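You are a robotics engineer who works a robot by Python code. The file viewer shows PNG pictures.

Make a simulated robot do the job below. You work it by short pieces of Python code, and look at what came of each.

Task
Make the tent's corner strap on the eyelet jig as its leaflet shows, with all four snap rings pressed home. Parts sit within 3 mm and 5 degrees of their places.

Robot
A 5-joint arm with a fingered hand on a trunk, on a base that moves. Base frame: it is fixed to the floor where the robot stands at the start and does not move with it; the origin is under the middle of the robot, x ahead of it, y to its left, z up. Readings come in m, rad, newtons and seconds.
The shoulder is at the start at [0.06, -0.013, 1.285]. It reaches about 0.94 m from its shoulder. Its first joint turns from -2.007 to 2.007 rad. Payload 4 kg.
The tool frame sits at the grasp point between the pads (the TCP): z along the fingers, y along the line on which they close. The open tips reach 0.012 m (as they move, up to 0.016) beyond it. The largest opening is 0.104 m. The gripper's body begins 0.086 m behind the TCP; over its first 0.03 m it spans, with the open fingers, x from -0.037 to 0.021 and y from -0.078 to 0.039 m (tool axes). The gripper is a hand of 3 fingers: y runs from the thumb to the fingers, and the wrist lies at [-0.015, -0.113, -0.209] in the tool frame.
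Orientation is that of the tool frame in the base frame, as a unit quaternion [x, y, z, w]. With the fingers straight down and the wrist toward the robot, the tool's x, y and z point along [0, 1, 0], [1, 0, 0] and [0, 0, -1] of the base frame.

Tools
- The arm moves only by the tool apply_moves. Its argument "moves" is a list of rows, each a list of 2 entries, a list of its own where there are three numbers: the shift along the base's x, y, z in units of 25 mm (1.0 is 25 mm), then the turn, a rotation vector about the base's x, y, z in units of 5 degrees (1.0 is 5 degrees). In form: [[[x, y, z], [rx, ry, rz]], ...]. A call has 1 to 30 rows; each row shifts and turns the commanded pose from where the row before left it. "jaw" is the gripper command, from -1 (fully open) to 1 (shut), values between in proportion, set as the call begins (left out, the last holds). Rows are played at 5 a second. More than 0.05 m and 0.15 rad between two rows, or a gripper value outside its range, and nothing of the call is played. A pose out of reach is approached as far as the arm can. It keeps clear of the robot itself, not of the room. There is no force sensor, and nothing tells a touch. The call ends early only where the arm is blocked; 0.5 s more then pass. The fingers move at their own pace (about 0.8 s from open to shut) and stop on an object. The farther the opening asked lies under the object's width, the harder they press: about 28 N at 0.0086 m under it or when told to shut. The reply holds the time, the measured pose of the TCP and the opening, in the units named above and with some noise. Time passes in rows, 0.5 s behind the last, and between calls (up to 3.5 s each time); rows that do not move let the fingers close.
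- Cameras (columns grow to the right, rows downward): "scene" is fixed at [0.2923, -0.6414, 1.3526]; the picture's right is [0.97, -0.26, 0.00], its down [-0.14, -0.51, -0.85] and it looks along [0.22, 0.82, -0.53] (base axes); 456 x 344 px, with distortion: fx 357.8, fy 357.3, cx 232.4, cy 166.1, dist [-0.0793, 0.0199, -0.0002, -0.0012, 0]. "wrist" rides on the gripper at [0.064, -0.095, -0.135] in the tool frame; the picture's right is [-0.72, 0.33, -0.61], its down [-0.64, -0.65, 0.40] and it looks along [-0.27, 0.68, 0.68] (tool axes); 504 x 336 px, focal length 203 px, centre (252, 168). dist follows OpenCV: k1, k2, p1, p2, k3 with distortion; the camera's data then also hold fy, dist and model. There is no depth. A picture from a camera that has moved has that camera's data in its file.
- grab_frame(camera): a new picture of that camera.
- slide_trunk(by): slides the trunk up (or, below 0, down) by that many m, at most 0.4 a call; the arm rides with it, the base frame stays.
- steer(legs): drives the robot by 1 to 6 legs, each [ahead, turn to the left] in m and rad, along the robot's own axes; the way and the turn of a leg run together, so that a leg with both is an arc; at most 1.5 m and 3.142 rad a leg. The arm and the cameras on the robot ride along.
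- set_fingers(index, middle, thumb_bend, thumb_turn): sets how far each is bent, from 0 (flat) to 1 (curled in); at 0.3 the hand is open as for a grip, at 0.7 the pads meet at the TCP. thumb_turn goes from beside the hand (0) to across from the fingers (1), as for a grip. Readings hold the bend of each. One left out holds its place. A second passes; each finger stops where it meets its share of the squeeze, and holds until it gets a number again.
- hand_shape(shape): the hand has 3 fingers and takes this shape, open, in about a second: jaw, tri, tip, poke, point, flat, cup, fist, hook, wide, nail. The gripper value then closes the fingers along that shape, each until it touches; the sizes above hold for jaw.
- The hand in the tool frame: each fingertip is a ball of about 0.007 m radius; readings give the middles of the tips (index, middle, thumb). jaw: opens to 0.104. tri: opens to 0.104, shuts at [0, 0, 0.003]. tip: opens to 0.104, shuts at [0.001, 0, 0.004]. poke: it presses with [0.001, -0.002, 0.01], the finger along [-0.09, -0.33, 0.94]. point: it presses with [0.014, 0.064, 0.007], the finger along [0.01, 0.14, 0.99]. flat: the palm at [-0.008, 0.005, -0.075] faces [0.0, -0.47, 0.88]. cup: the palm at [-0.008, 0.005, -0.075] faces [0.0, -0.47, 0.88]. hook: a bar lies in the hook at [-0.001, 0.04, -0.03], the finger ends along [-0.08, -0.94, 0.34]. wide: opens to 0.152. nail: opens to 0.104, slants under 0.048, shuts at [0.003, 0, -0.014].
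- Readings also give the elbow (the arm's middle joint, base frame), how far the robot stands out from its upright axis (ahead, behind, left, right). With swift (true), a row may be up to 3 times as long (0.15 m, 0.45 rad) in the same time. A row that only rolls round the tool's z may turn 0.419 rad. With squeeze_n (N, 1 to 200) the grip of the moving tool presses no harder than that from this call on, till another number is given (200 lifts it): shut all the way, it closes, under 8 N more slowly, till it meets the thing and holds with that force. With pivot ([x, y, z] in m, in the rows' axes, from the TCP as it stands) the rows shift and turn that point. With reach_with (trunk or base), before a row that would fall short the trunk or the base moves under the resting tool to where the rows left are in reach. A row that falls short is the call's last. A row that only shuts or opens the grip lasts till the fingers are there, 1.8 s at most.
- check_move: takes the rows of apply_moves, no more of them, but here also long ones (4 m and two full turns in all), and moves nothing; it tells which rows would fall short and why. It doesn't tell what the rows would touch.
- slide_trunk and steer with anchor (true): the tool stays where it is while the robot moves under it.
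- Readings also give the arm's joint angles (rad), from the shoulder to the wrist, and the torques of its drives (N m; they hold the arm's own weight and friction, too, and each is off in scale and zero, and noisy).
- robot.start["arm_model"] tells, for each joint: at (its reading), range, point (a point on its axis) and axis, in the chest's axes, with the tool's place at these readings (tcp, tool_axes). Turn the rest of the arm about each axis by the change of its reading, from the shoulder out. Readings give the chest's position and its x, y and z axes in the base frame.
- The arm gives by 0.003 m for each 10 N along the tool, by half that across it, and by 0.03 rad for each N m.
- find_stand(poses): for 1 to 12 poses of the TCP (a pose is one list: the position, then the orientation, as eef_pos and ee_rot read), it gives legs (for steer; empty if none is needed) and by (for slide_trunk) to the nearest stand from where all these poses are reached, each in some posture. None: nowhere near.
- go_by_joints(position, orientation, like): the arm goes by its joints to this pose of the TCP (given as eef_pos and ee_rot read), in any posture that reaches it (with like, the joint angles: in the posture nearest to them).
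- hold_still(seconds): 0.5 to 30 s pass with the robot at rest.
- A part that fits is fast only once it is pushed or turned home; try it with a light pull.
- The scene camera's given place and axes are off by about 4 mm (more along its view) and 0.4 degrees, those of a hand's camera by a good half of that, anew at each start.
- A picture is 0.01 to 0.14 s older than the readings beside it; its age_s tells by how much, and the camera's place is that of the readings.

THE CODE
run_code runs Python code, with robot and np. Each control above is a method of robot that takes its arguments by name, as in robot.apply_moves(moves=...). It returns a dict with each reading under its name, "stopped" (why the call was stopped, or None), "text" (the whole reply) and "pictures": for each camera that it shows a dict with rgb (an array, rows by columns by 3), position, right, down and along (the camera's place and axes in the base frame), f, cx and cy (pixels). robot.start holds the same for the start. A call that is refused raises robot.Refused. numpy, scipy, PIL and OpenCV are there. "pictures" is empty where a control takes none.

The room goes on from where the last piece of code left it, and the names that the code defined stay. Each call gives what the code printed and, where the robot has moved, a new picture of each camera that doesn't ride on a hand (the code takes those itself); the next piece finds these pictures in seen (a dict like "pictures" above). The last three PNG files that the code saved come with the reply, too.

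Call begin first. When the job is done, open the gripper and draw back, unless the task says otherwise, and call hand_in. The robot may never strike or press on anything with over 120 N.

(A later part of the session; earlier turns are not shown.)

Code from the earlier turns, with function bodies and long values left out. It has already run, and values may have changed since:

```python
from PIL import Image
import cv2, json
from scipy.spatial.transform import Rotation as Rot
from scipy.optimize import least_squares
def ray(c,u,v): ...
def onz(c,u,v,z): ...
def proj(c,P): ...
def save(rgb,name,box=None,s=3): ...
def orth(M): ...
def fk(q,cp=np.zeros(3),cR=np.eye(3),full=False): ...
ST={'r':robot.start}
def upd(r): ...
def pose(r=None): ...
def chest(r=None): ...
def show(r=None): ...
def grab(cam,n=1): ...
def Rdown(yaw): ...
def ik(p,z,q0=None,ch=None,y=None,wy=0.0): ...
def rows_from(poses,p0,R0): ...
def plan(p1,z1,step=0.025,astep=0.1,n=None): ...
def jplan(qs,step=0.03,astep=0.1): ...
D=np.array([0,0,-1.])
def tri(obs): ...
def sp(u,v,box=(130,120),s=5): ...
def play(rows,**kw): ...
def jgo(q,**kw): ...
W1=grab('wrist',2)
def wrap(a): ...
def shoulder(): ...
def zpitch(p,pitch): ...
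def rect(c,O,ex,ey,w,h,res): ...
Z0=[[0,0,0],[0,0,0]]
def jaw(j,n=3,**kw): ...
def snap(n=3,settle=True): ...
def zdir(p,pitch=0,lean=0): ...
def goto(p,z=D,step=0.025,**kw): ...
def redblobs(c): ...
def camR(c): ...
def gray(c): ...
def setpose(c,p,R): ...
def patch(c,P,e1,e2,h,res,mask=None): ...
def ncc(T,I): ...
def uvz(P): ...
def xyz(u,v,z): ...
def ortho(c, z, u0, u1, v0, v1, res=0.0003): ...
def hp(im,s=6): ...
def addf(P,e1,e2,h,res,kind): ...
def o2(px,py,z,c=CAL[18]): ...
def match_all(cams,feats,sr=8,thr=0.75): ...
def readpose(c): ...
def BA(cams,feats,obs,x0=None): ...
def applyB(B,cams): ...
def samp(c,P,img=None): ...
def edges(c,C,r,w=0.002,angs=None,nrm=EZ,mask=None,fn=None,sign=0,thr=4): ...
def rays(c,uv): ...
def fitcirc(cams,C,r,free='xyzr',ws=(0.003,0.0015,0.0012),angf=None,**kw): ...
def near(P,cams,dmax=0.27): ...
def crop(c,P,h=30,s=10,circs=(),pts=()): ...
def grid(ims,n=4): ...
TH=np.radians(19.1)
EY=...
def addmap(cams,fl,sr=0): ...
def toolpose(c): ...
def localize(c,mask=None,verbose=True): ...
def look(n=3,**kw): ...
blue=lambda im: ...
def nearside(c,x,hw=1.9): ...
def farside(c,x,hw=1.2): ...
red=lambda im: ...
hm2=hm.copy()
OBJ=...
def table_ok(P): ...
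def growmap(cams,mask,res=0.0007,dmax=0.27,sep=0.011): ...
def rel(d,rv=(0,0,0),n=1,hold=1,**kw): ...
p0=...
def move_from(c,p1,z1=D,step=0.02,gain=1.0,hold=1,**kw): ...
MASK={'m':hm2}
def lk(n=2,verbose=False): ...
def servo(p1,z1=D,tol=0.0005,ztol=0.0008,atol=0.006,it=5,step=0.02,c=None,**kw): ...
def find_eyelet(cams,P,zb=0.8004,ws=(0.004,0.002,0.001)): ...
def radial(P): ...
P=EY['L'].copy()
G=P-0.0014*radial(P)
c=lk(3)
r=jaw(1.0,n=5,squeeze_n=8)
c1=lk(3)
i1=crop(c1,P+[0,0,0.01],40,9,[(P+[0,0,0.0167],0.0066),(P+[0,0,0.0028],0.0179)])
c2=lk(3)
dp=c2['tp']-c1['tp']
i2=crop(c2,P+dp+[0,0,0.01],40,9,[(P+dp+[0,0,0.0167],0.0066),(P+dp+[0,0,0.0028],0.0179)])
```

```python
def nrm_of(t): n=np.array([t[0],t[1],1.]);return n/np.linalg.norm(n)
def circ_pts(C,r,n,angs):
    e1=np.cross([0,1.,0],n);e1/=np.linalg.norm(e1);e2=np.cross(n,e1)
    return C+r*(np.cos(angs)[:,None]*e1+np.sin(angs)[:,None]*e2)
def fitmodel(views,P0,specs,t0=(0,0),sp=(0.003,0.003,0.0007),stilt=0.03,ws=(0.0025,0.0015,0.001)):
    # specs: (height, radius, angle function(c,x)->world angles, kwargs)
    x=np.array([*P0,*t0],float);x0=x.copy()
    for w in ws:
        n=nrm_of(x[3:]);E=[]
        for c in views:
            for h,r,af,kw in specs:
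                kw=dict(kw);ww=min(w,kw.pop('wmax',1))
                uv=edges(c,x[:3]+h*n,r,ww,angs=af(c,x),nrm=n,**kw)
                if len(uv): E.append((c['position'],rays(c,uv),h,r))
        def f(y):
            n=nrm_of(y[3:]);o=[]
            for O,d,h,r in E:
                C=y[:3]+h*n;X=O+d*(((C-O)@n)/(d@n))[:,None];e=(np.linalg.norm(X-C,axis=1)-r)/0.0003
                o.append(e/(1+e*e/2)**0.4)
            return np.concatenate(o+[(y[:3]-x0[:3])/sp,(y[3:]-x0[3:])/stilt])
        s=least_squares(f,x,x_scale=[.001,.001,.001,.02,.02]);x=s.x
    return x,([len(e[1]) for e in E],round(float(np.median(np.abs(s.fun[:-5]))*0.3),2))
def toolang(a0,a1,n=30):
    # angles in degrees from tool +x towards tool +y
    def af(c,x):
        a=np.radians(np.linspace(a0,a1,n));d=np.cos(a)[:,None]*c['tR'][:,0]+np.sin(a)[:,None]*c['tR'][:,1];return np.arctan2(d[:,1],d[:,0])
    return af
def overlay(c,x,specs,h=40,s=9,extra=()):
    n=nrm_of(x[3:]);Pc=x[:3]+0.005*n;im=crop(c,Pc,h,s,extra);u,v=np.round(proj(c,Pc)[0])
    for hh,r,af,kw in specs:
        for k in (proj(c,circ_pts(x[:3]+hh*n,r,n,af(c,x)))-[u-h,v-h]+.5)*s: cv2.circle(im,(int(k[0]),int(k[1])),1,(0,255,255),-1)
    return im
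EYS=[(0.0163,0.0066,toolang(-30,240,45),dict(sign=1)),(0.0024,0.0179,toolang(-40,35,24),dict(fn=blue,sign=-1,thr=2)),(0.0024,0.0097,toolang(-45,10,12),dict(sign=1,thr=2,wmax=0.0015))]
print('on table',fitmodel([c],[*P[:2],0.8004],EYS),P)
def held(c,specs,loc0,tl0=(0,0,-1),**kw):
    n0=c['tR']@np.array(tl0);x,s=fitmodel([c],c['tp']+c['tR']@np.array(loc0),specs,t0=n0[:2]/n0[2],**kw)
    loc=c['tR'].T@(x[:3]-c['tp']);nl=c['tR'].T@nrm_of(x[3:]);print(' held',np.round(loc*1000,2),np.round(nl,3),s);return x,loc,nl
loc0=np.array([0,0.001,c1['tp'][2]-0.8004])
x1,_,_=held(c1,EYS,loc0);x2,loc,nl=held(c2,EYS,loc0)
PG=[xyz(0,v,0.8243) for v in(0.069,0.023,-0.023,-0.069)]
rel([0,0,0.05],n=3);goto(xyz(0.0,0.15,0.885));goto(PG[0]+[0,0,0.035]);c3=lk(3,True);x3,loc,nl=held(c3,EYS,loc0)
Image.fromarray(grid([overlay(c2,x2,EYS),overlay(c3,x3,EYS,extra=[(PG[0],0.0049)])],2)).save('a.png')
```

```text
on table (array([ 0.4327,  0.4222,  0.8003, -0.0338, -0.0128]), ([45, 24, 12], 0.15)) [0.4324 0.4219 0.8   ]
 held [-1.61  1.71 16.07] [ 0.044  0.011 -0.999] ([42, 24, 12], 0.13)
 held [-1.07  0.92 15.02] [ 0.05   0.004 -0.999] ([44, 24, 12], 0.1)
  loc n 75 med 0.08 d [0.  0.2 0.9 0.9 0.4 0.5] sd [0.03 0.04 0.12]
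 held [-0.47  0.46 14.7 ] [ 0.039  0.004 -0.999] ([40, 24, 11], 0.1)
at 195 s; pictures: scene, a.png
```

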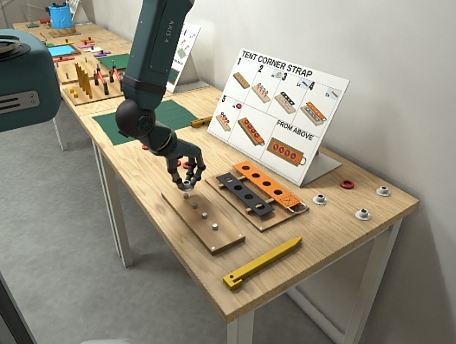

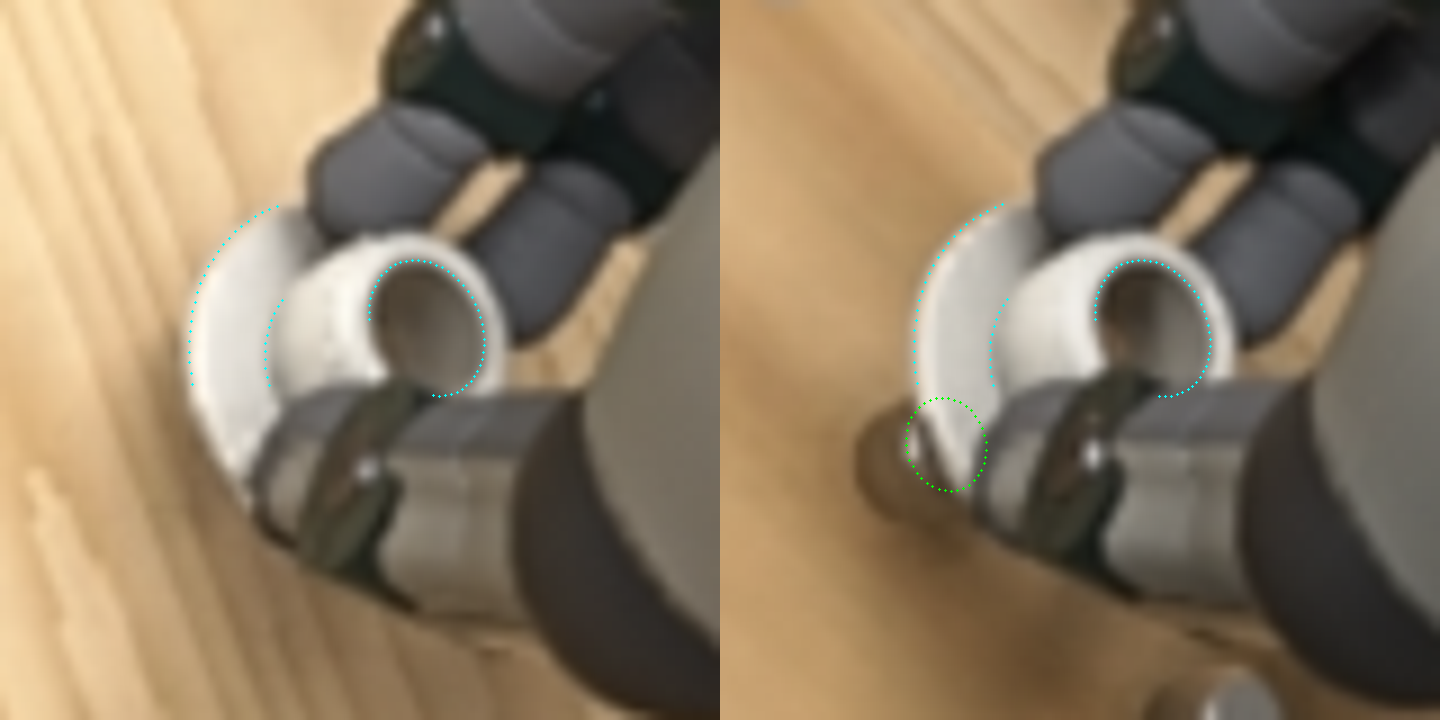

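```python
KW=dict(sp=(0.003,0.003,0.0003),stilt=0.008)
for cc in(c1,c2,c3): x,loc,nl=held(cc,EYS,loc0,**KW)
def place_at(T,loc,c=None,**kw):
    c=c or lk();R=fk(ik(np.array(T),D)[0],*chest())[1]
    return servo(np.array(T)-R@loc,c=c,**kw)
c=place_at(PG[0]+[0,0,0.0025],loc,c3,tol=0.0004,ztol=0.001,atol=0.012,step=0.01)
x,loc,nl=held(c,EYS,loc0,**KW);print('rel peg',np.round((x[:3]-PG[0])*1000,2))
ims=[overlay(c,x,EYS)]
for dz in(-0.003,-0.003):
    upd(robot.slide_trunk(by=dz));c=lk();x,l2,nl=held(c,EYS,loc0,**KW);print('rel peg',np.round((x[:3]-PG[0])*1000,2),'tool',np.round((c['tp']-PG[0])*1000,2),ST['r']['joint torques']);ims.append(overlay(c,x,EYS))
Image.fromarray(grid(ims,3)).save('a.png')
```

```text
held [-1.24  1.69 15.93] [ 0.013  0.002 -1.   ] ([43, 24, 12], 0.16)
 held [-0.96  1.43 15.66] [ 0.015  0.001 -1.   ] ([43, 24, 12], 0.17)
 held [-0.47  1.09 15.55] [ 0.012  0.002 -1.   ] ([39, 24, 11], 0.14)
 servo it 5 err [-0.63 -0.2   0.14] ang 0.001 n 73 sd [0.03 0.04 0.12]
 held [-0.64  1.3  15.55] [ 0.012  0.002 -1.   ] ([39, 24, 11], 0.12)
rel peg [0.89 0.13 2.35]
 held [-0.67  1.34 15.6 ] [ 0.012  0.002 -1.   ] ([40, 24, 12], 0.12)
rel peg [ 0.91  0.33 -0.43] tool [-0.6   0.31 15.17] [-0.08, -14.98, -0.27, 1.86, -0.02, -0.66, 0.07]
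 held [-0.65  1.26 15.56] [ 0.01   0.003 -1.   ] ([40, 24, 12], 0.13)
rel peg [ 0.76  0.4  -4.  ] tool [-0.66  0.4  11.56] [-0.09, -15.1, -0.23, 1.68, 0.0, -0.71, 0.07]
at 203 s; pictures: scene
```

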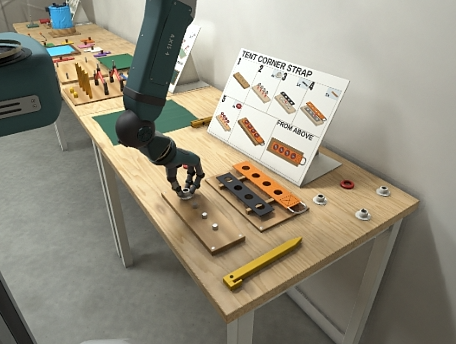

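```python
for dz in(-0.004,-0.003):
    upd(robot.slide_trunk(by=dz));c=lk();x,l2,nl=held(c,EYS,loc0,**KW);print('rel peg',np.round((x[:3]-PG[0])*1000,2),'tool',np.round((c['tp']-PG[0])*1000,2),ST['r']['joint torques']);ims.append(overlay(c,x,EYS))
Image.fromarray(grid(ims[-2:],2)).save('a.png')
```

```text
held [-0.68  1.29 15.59] [ 0.01   0.002 -1.   ] ([40, 24, 12], 0.13)
rel peg [ 0.73  0.43 -7.05] tool [-0.74  0.45  8.54] [-0.03, -15.03, -0.18, 1.61, -0.02, -0.72, 0.06]
 held [-1.12  1.42 15.66] [ 0.009 -0.002 -1.   ] ([40, 24, 12], 0.11)
rel peg [  1.    -0.04 -10.36] tool [-0.79  0.3   5.3 ] [-0.07, -15.01, -0.26, 1.77, -0.04, -0.65, 0.06]
at 206 s; pictures: scene, a.png
```

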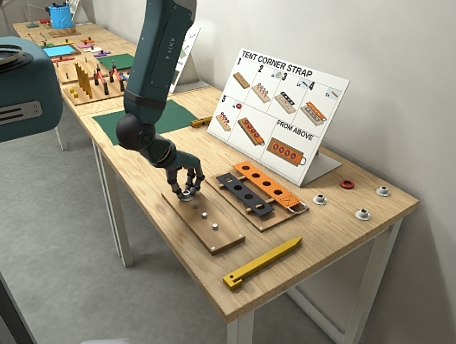

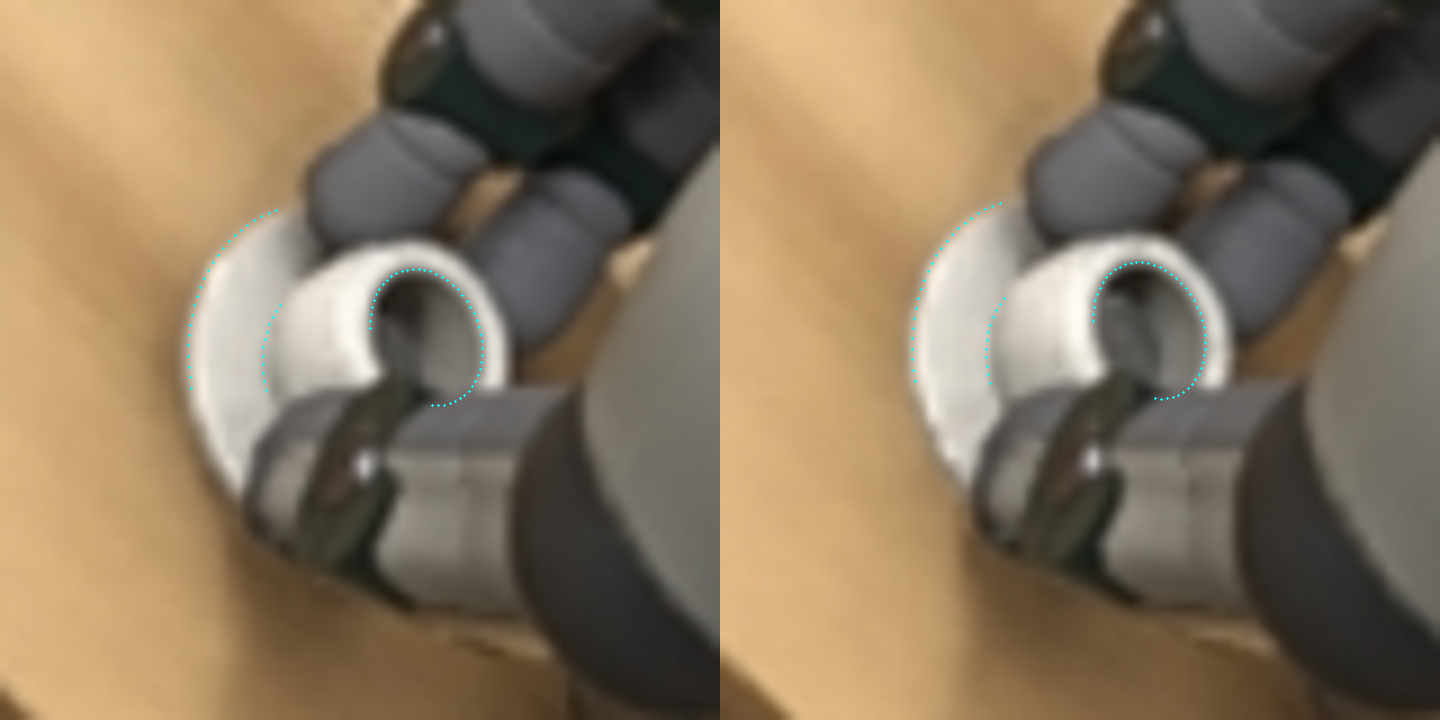

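```python
upd(robot.slide_trunk(by=-0.0015));c=lk();x,l2,nl=held(c,EYS,loc0,**KW);print('rel peg',np.round((x[:3]-PG[0])*1000,2))
jaw(0.3,n=4);rel([0,0,0.03],n=3)
ca=lk(3);goto(xyz(0.03,0.0,0.875));cb=lk(3)
upd(robot.slide_trunk(by=0.02))
b,s=fitcirc([ca,cb],PG[0]+[0,0,0.0045],0.0066,free='xyz',sign=1,ws=(0.002,0.001));print((b[:3]-PG[0])*1000,s)
Image.fromarray(grid([crop(c,PG[0],40,9,[(b[:3],0.0066)]) for c in(ca,cb)],2)).save('a.png')
jaw(0.1)
goto(xyz(0.12,-0.06,0.92));goto(xyz(0.25,-0.15,0.90));c=lk(3,True);RV=[c];save(c['rgb'],'b.png',s=2.5);show()
```

```text
held [-1.07  1.52 15.47] [ 0.005 -0.003 -1.   ] ([41, 24, 12], 0.13)
rel peg [  1.16  -0.03 -10.67]
[ 0.0102 -0.2961  6.9757] (96, 0.161)
  loc n 4 med 0.15 d [ 0.6 -0.  -0.4 -0.2 -0.1 -0.3] sd [0.31 0.27 0.45]
t 217.9 p [ 0.6803 -0.0469  0.902 ] z [ 0.0043 -0.0013 -1.    ] y [0.999  0.0439 0.0042] open 0.0451 q [0.302, 1.178, 0.0, 1.611, 0.0, -0.297, -0.003] base [0.0233, -0.1058, 0.342] chz 1.3345
at 218 s; pictures: scene, a.png, b.png
```

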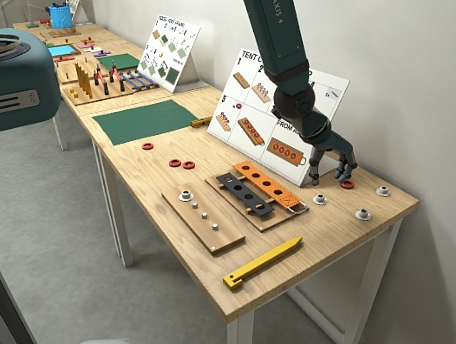

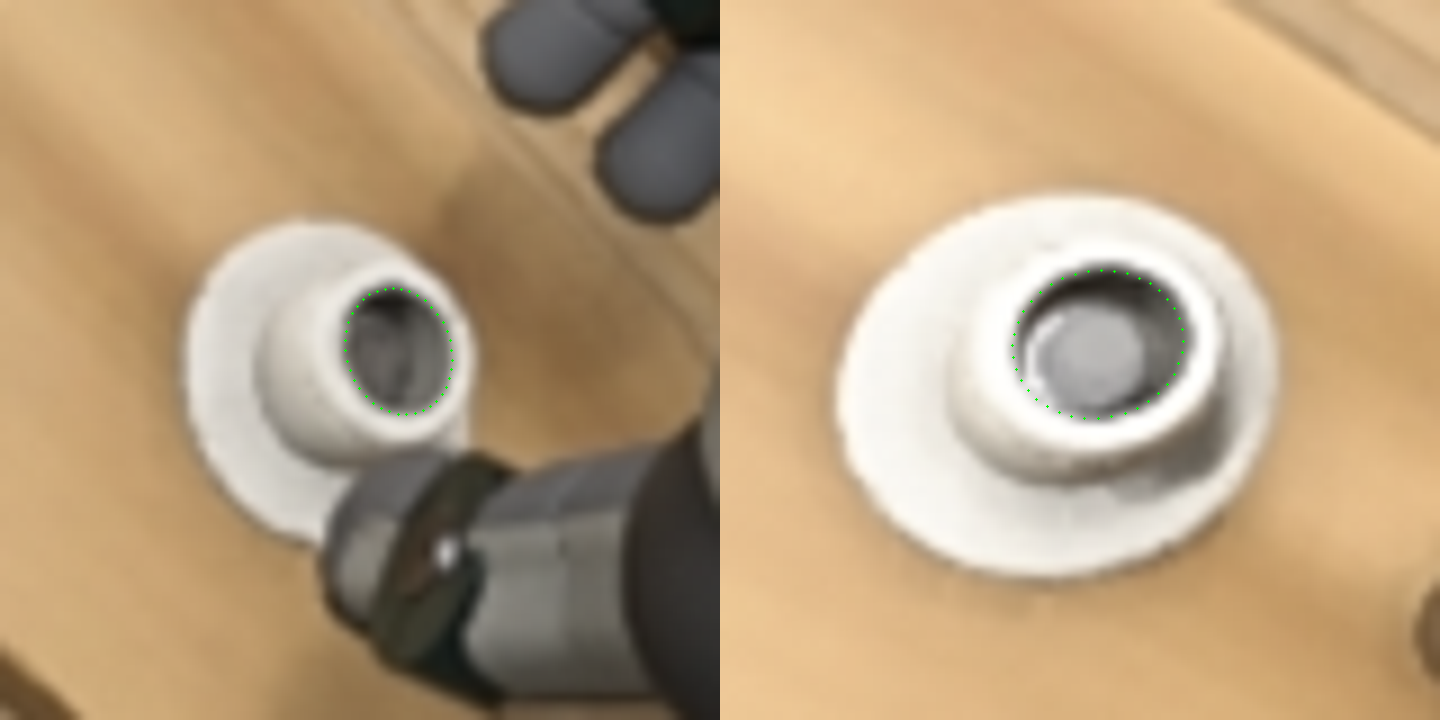

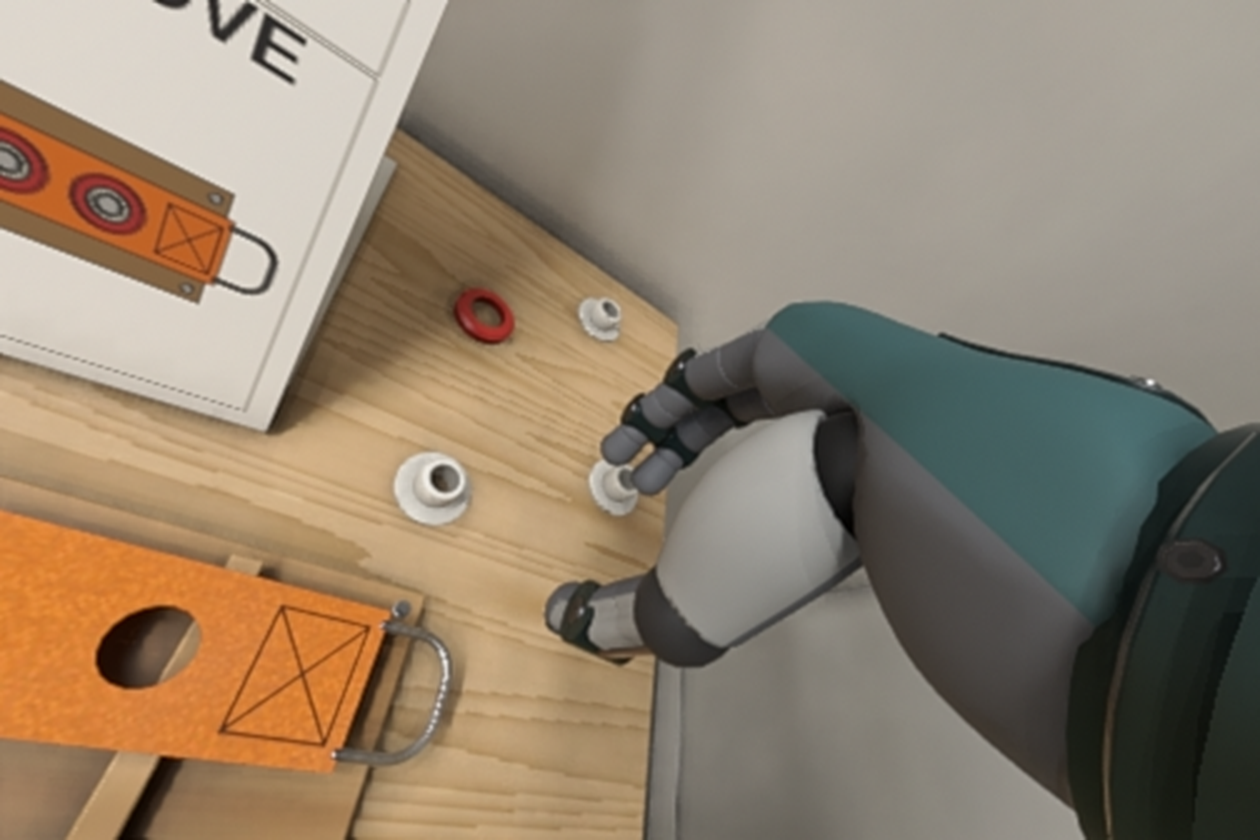

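```python
for k,(u,v) in {'R1':(446,478),'R3':(607,309)}.items(): OBJ[k]=onz(c,u/2.5-.5,v/2.5-.5,0.8167);print(k,uvz(OBJ[k]))
OBJ['D']=onz(c,485/2.5-.5,312/2.5-.5,0.808)
growmap([c],hm2,dmax=0.33)
upd(robot.slide_trunk(by=0.05));goto(xyz(0.25,-0.17,1.03));upd(robot.slide_trunk(by=-0.15));show()
for u,v,z in[(0.29,-0.20,0.88),(0.35,-0.20,0.88),(0.33,-0.26,0.87)]:
    goto(xyz(u,v,z));c=lk(3,True);RV.append(c);growmap([c],hm2,dmax=0.3)
show()
for k in('R1','R2','R3'):
    b,s=fitcirc(RV,[*OBJ[k][:2],0.8167],0.0066,free='xy',sign=1,ws=(0.005,0.002,0.001),mask=hm2);print(k,b,s,uvz(b[:3]));OBJ[k]=b[:3]
Image.fromarray(grid([crop(c,OBJ[k],20,9,[(OBJ[k],0.0066),(OBJ[k]-[0,0,0.0139],0.0179)]) for k in('R1','R2','R3') for c in RV],4)).save('a.png')
```

```text
R1 [ 0.2837 -0.1141  0.8167]
R3 [ 0.4483 -0.1792  0.8167]
map 295
t 222.6 p [ 0.6869 -0.0646  0.8845] z [-0.0042 -0.0014 -1.    ] y [ 0.9999  0.0113 -0.0043] open 0.0451 q [0.332, 0.979, 0.0, 1.703, 0.0, -0.183, 0.0] base [0.0233, -0.1058, 0.342] chz 1.2373
  loc n 15 med 0.12 d [ 0.5 -0.3 -0.5 -0.1 -0.3  0.4] sd [0.16 0.11 0.24]
map 311
  loc n 19 med 0.13 d [-0.3  0.3 -0.3 -0.4  0.5  0.4] sd [0.1  0.1  0.17]
map 323
  loc n 25 med 0.07 d [ 0.3  0.7 -1.4 -0.9  0.7  1.9] sd [0.08 0.07 0.18]
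map 335
t 227.0 p [ 0.7906 -0.1243  0.8714] z [ 0.0042 -0.0016 -1.    ] y [ 0.9972 -0.0749  0.0043] open 0.0451 q [0.417, 1.22, 0.0, 1.196, 0.0, 0.077, -0.003] base [0.0233, -0.1058, 0.342] chz 1.2373
R1 [0.6999 0.0001 0.8167 0.0066] (144, 0.194) [ 0.2834 -0.1139  0.8167]
R2 [ 0.7739 -0.0811  0.8167  0.0066] (61, 0.222) [ 0.3266 -0.2149  0.8167]
R3 [ 0.8797 -0.01    0.8167  0.0066] (192, 0.177) [ 0.4499 -0.1823  0.8167]
at 227 s; pictures: scene, a.png
```

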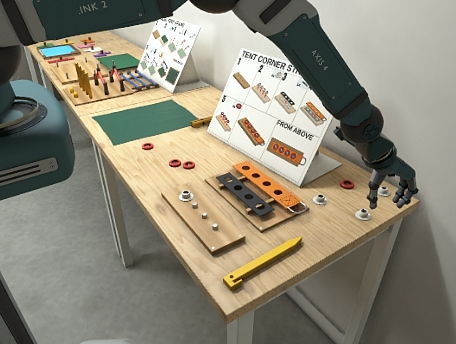

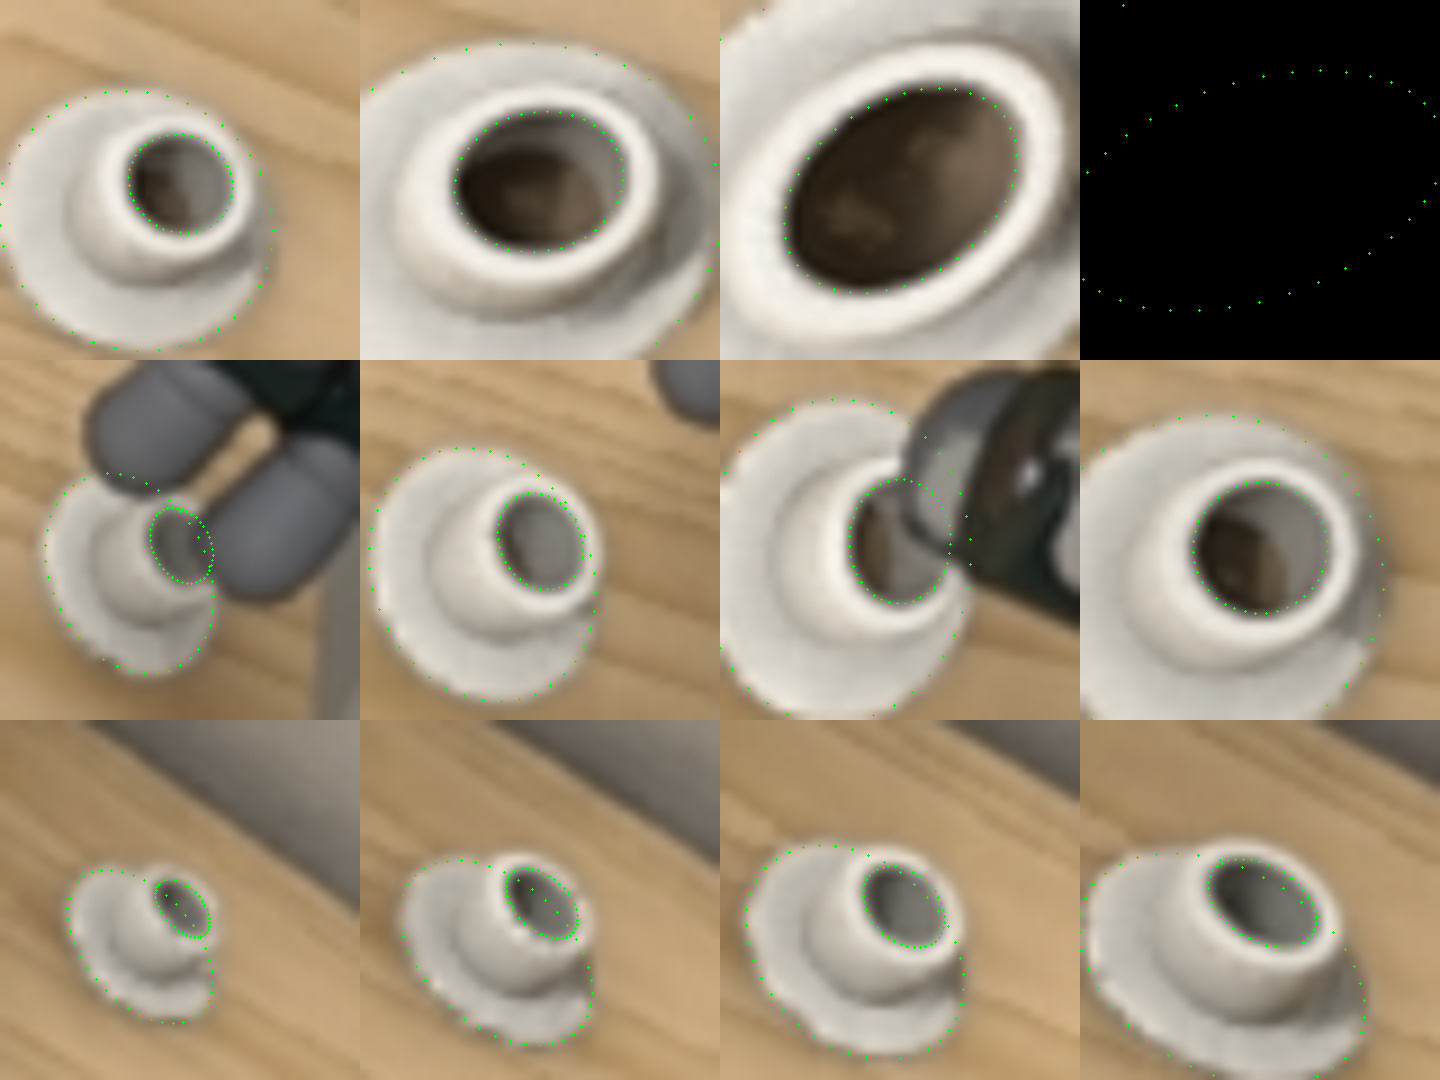

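```python
print('wall foot',[uvz(onz(W1,u/2,v/2,0)) for u,v in[(175,172),(280,165)]])
print('table back',[uvz(onz(RV[0],u/2.5,v/2.5,0.8)) for u,v in[(402,130),(677,323)]])
print('leg',[uvz(onz(W1,u/2,v/2,0)) for u,v in[(108,411),(130,403),(98,398)]])
for ub in(-0.39,-0.37,-0.36):
  for zs in(1.05,1.1,1.15,1.2):
    ch=(xyz(ub,0.007,zs),Rot.from_rotvec([0,0,TH]).as_matrix());print(ub,zs,[np.round(np.r_[ik(np.r_[OBJ['R3'][:2],z],D,[0.3,1.4,0,1.,0,0.3,0],ch)[0][[1,3,5]],ik(np.r_[OBJ['R3'][:2],z],D,[0.3,1.4,0,1.,0,0.3,0],ch)[1]],2) for z in(0.815,0.88)])
def approach_eyelet(P):
    P=np.array([P[0],P[1],0.8004]);G=P-0.0012*radial(P)
    goto([G[0],G[1],0.87]);c=servo([G[0],G[1],0.845],tol=0.001,ztol=0.002,atol=0.01,it=2)
    b,s=fitcirc([c],[*P[:2],0.8028],0.0179,free='xy',fn=blue,sign=-1,angf=toolang(-50,100),thr=2,ws=(0.003,0.001))
    print(' check',None if b is None else np.round((b[:2]-P[:2])*1000,1),s)
    if b is None or np.hypot(*(b[:2]-P[:2]))>0.0025 or s[0]<20:
        save(c['rgb'],'a.png',s=3);raise Exception('eyelet not where expected')
    c=servo([G[0],G[1],0.8155],c=c,step=0.01,tol=0.0007,atol=0.008,it=3)
    x,s=fitmodel([c],P,EYS,sp=(0.003,0.003,0.0001),stilt=0.002);print(' in tool',np.round(c['tR'].T@(x[:3]-c['tp'])*1000,1),s)
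    Image.fromarray(overlay(c,x,EYS,55,7)).save('a.png');return c,x
c,x=approach_eyelet(OBJ['R2'])
```

```text
wall foot [array([ 0.5038, -0.6241,  0.    ]), array([ 0.4909, -0.9332,  0.    ])]
table back [array([ 0.505 , -0.0174,  0.8   ]), array([ 0.5049, -0.2591,  0.8   ])]
leg [array([-0.0556, -0.2024,  0.    ]), array([-0.0588, -0.2394,  0.    ]), array([-0.0212, -0.2021,  0.    ])]
-0.39 1.05 [array([1.34, 0.53, 0.63, 0.  ]), array([1.25, 0.52, 0.73, 0.  ])]
-0.39 1.1 [array([1.45, 0.45, 0.59, 0.  ]), array([1.31, 0.54, 0.65, 0.  ])]
-0.39 1.15 [array([1.64, 0.21, 0.63, 0.01]), array([1.41, 0.49, 0.6 , 0.  ])]
-0.39 1.2 [array([1.72, 0.21, 0.5 , 0.07]), array([1.59, 0.27, 0.63, 0.  ])]
-0.37 1.05 [array([1.21, 0.78, 0.5 , 0.  ]), array([1.12, 0.78, 0.6 , 0.  ])]
-0.37 1.1 [array([1.3 , 0.74, 0.45, 0.  ]), array([1.18, 0.79, 0.52, 0.  ])]
-0.37 1.15 [array([1.42, 0.65, 0.42, 0.  ]), array([1.27, 0.76, 0.46, 0.  ])]
-0.37 1.2 [array([1.59, 0.47, 0.44, 0.  ]), array([1.38, 0.69, 0.42, 0.  ])]
-0.36 1.05 [array([1.16, 0.88, 0.46, 0.  ]), array([1.07, 0.87, 0.56, 0.  ])]
-0.36 1.1 [array([1.26, 0.84, 0.4 , 0.  ]), array([1.14, 0.88, 0.48, 0.  ])]
-0.36 1.15 [array([1.37, 0.77, 0.36, 0.  ]), array([1.23, 0.85, 0.42, 0.  ])]
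-0.36 1.2 [array([1.51, 0.63, 0.36, 0.  ]), array([1.33, 0.79, 0.37, 0.  ])]
 servo it 1 err [-0.04 -0.53  0.4 ] ang 0.0044 n 38 sd [0.07 0.05 0.13]
 check [ 0.2 -0.1] (30, 0.129)
 servo it 2 err [-0.53  0.36 -0.06] ang 0.0064 n 34 sd [0.06 0.04 0.12]
 in tool [ 0.5  0.6 15.2] ([45, 24, 12], 0.2)
at 232 s; pictures: scene, a.png
```

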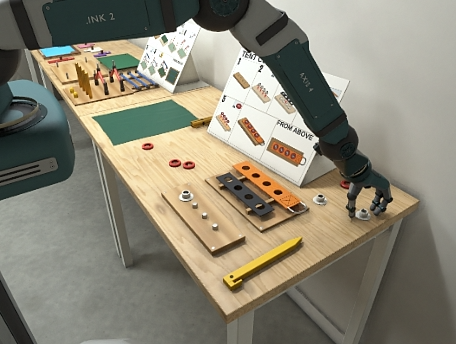

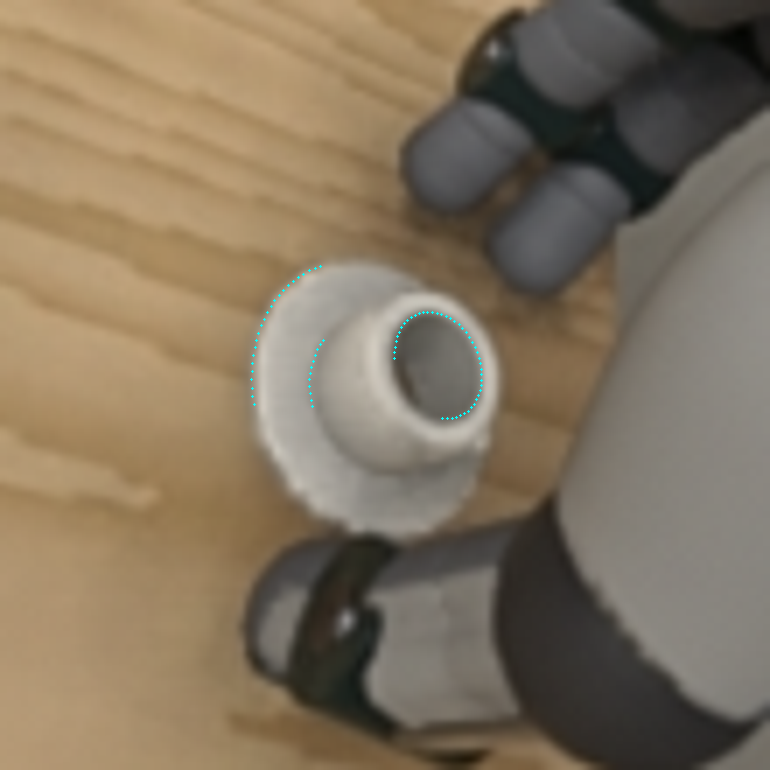

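```python
def grip_eyelet():
    jaw(0.55,squeeze_n=8);r=jaw(1.0,n=5,squeeze_n=8);c1=lk();loc0=np.array([0,0.001,c1['tp'][2]-0.8004])
    held(c1,EYS,loc0,**KW)
    rel([0,0,0.02],n=3);c2=lk();x,loc,nl=held(c2,EYS,loc0,**KW);print('opening',ST['r']['opening'])
    return loc,overlay(c2,x,EYS)
def trunk_to(z):
    d=z-ST['r']['chest position'][2]
    if abs(d)>0.005: upd(robot.slide_trunk(by=float(d)))
def over_peg(k,loc):
    goto(PG[k]+[0,0,0.04]);c=lk(3);x,loc,nl=held(c,EYS,loc,**KW)
    c=place_at(PG[k]+[0,0,0.003],loc,c,tol=0.0004,ztol=0.001,atol=0.012,step=0.01)
    x,loc,nl=held(c,EYS,loc,**KW);print('rel peg',np.round((x[:3]-PG[k])*1000,2));return c,x,loc
loc,i1=grip_eyelet()
rel([0,0,0.02]);trunk_to(1.32);show()
goto(xyz(0.1,-0.06,0.89))
c,x,loc=over_peg(1,loc)
Image.fromarray(grid([i1,overlay(c,x,EYS)],2)).save('a.png')
```

```text
held [ 0.37  1.24 15.35] [ 0.012  0.003 -1.   ] ([40, 24, 12], 0.17)
 held [ 0.51  0.99 15.17] [ 0.015  0.003 -1.   ] ([41, 24, 9], 0.19)
opening 0.0124
t 239.6 p [ 0.7751 -0.0823  0.9377] z [ 0.0057 -0.     -1.    ] y [ 0.9999 -0.0141  0.0057] open 0.0124 q [0.358, 1.206, 0.0, 1.276, 0.0, 0.009, 0.0] base [0.0233, -0.1058, 0.342] chz 1.3171
 held [ 0.73  0.4  14.9 ] [ 0.008  0.002 -1.   ] ([44, 24, 12], 0.18)
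 servo it 4 err [-0.23 -0.08 -0.31] ang 0.0018 n 50 sd [0.04 0.04 0.11]
 held [ 1.25 -0.03 14.58] [-0.011 -0.002 -1.   ] ([42, 24, 12], 0.13)
rel peg [-0.33  0.46  3.64]
at 250 s; pictures: scene, a.png
```

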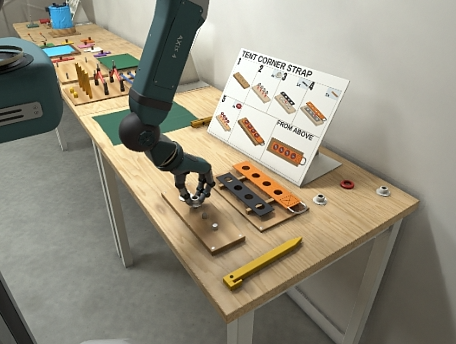

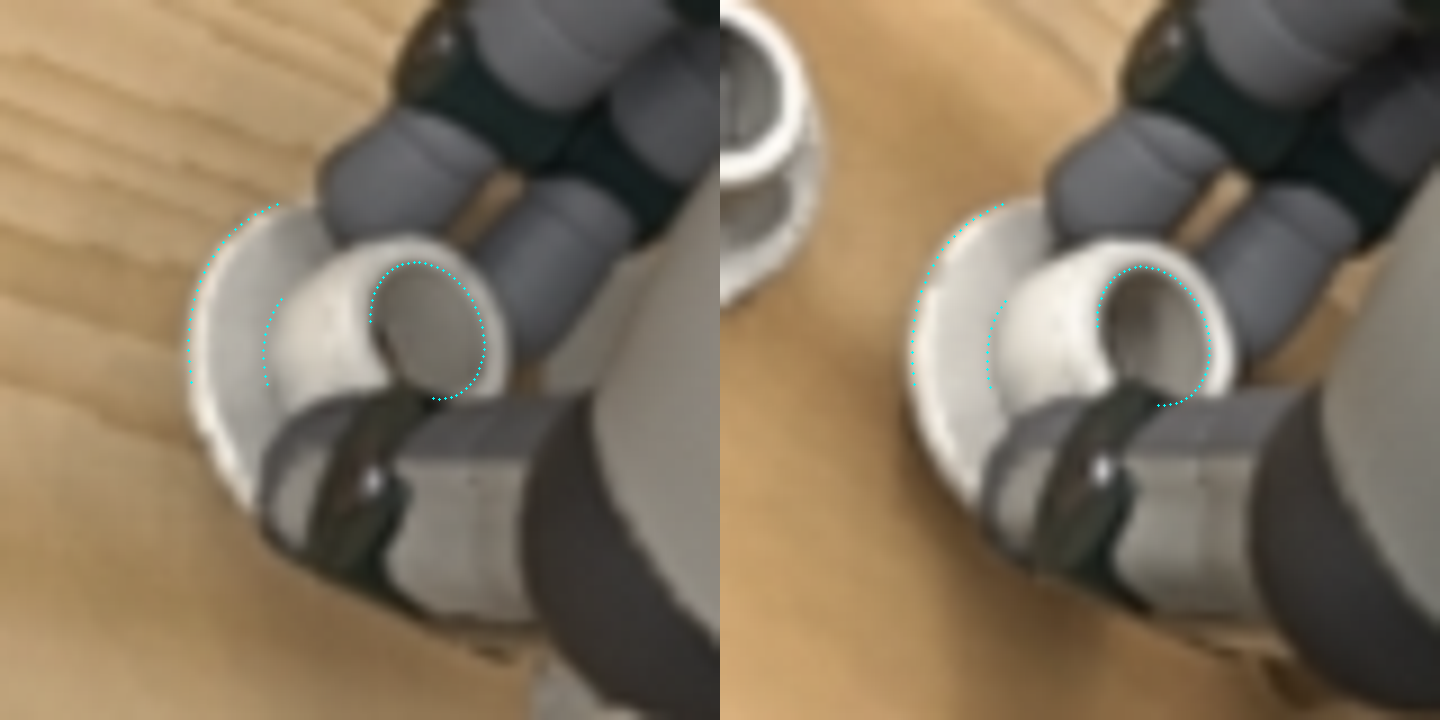

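```python
def lower_eyelet(k,loc):
    loc=loc.copy();loc[2]=0.0153;c=lk();z0=c['tp'][2];zend=0.8138+loc[2];ims=[]
    for zt in(zend+0.0095,zend+0.006,zend+0.0005):
        upd(robot.slide_trunk(by=float(zt-c['tp'][2])));c=lk();x,l2,nl=held(c,EYS,loc,sp=(0.003,0.003,0.0005),stilt=0.015)
        print('rel peg',np.round((x[:3]-PG[k])*1000,2),'dz',round((c['tp'][2]-zt)*1000,1));ims.append(overlay(c,x,EYS,40,7))
        if np.linalg.norm(l2-loc)>0.0022 or np.hypot(*nl[:2])>0.06 or c['tp'][2]-zt>0.0015:
            Image.fromarray(grid(ims,3)).save('b.png');raise Exception('met resistance')
    jaw(0.3,n=4);rel([0,0,0.035],n=3);c=lk(3)
    b,s=fitcirc([c],PG[k]+[0,0,0.0062],0.0066,free='xy',sign=1,ws=(0.002,0.001));print('seated',np.round((b[:3]-PG[k])*1000,1),s)
    ims[0]=crop(c,PG[k],40,7,[(PG[k]+[0,0,0.0062],0.0066)]);Image.fromarray(grid(ims[1:]+ims[:1],3)).save('b.png');jaw(0.1)
lower_eyelet(1,loc)
goto(xyz(0.1,-0.06,0.89));trunk_to(1.30)
c,x=approach_eyelet(OBJ['R1'])
```

```text
held [ 0.67  0.03 14.7 ] [ 0.017  0.001 -1.   ] ([42, 24, 12], 0.15)
rel peg [ 0.02  0.03 -0.36] dz 0.0
 held [ 0.62  0.07 14.73] [ 0.016 -0.    -1.   ] ([42, 24, 12], 0.16)
rel peg [ 0.07  0.03 -3.4 ] dz 0.5
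 held [ 0.46  0.33 14.94] [ 0.015 -0.007 -1.   ] ([41, 24, 12], 0.13)
rel peg [ 0.34  0.1  -9.22] dz 0.4
seated [ 0.5 -0.2  6.2] (48, 0.252)
 servo it 2 err [-0.54 -0.03  0.13] ang 0.0024 n 22 sd [0.11 0.08 0.15]
 check [0.1 0.3] (30, 0.117)
 servo it 1 err [ 0.35 -0.21 -0.03] ang 0.0043 n 18 sd [0.16 0.1  0.2 ]
 in tool [ 0.   1.4 15.1] ([45, 24, 12], 0.16)
at 268 s; pictures: scene, b.png, a.png
```

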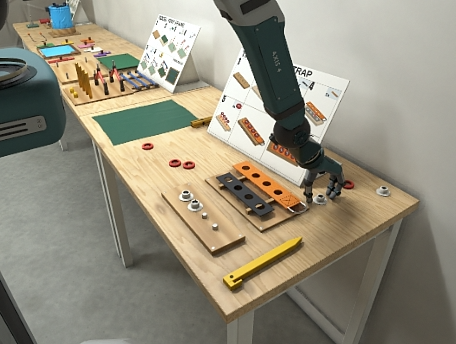

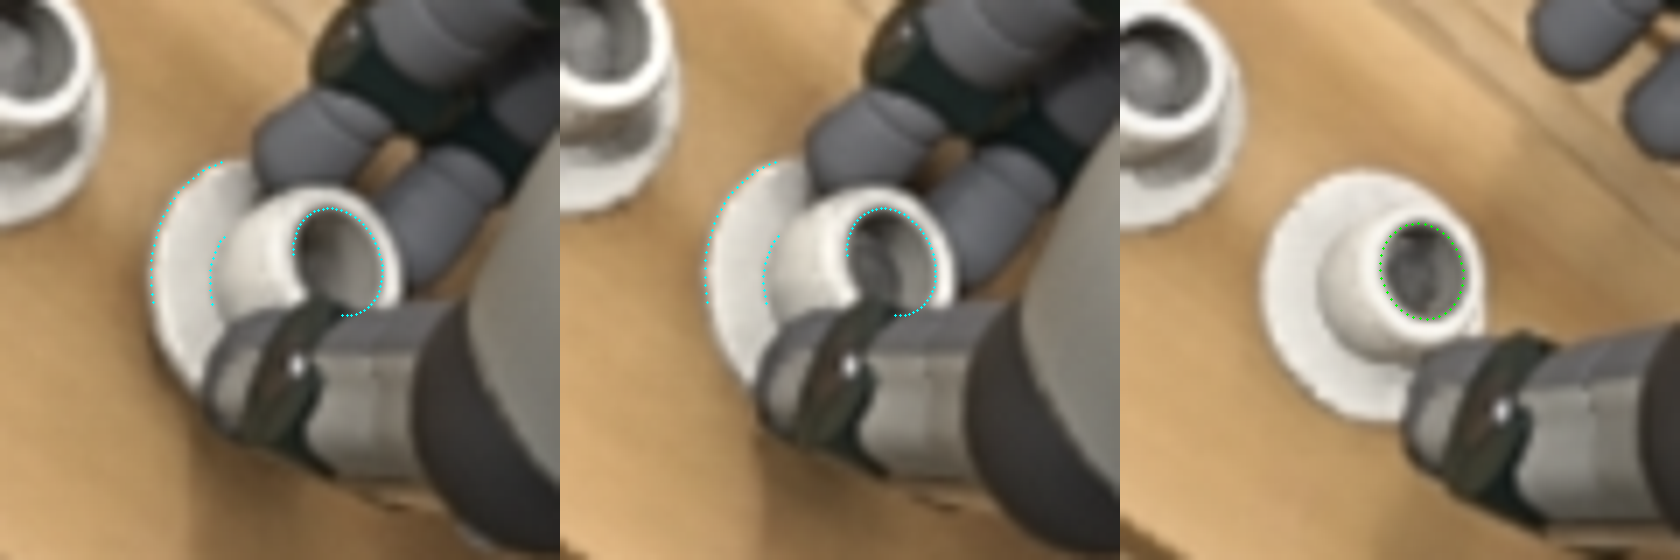

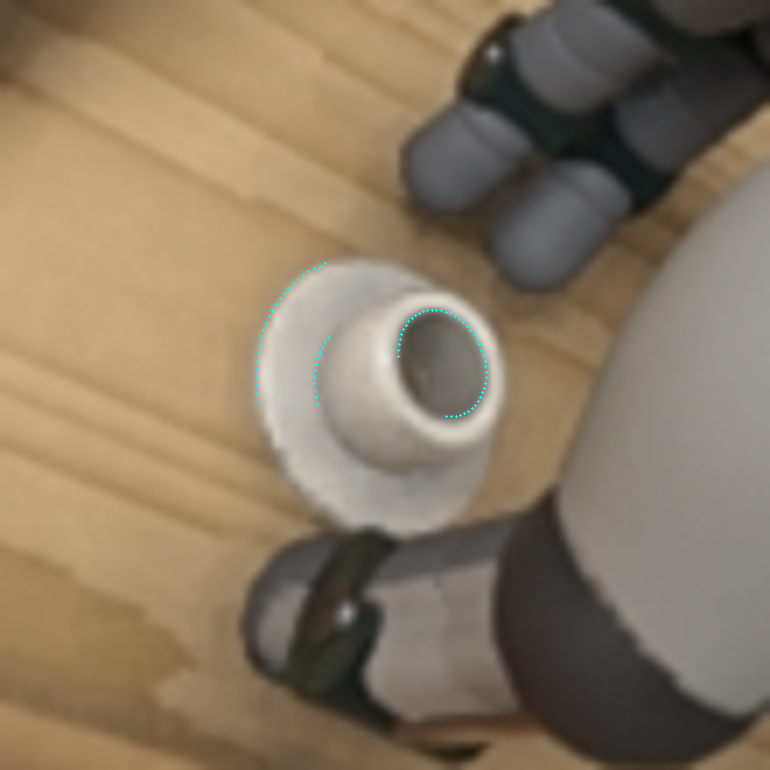

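```python
loc,i1=grip_eyelet()
rel([0,0,0.03],n=2);trunk_to(1.33)
goto(xyz(0.1,-0.06,0.89))
loc[2]=0.0153
c,x,loc=over_peg(2,loc)
Image.fromarray(grid([i1,overlay(c,x,EYS)],2)).save('a.png')
if np.hypot(*(x[:2]-PG[2][:2]))<0.001: lower_eyelet(2,loc)
```

```text
held [ 0.47  1.87 15.1 ] [ 0.012  0.003 -1.   ] ([41, 24, 12], 0.15)
 held [ 0.53  1.82 15.07] [ 0.013  0.003 -1.   ] ([41, 24, 12], 0.17)
opening 0.0145
 held [ 0.6   1.84 15.06] [ 0.01   0.001 -1.   ] ([41, 24, 12], 0.13)
 servo it 2 err [0.26 0.15 0.18] ang 0.0047 n 25 sd [0.04 0.05 0.12]
 held [ 0.58  1.81 14.94] [ 0.012  0.002 -1.   ] ([41, 24, 12], 0.13)
rel peg [-0.22 -0.19  2.94]
 held [ 0.45  1.22 14.32] [ 0.012 -0.001 -1.   ] ([41, 24, 12], 0.12)
rel peg [-0.33 -0.37 -0.14] dz -0.1
 held [ 0.45  1.26 14.36] [ 0.008 -0.001 -1.   ] ([41, 24, 12], 0.12)
rel peg [-0.25 -0.35 -3.41] dz 0.1
 held [ 0.41  1.58 15.03] [ 0.016 -0.012 -1.   ] ([43, 24, 12], 0.12)
rel peg [ 0.07 -0.42 -9.67] dz 0.1
seated [-0.5 -0.7  6.2] (48, 0.169)
at 289 s; pictures: scene, a.png, b.png
```

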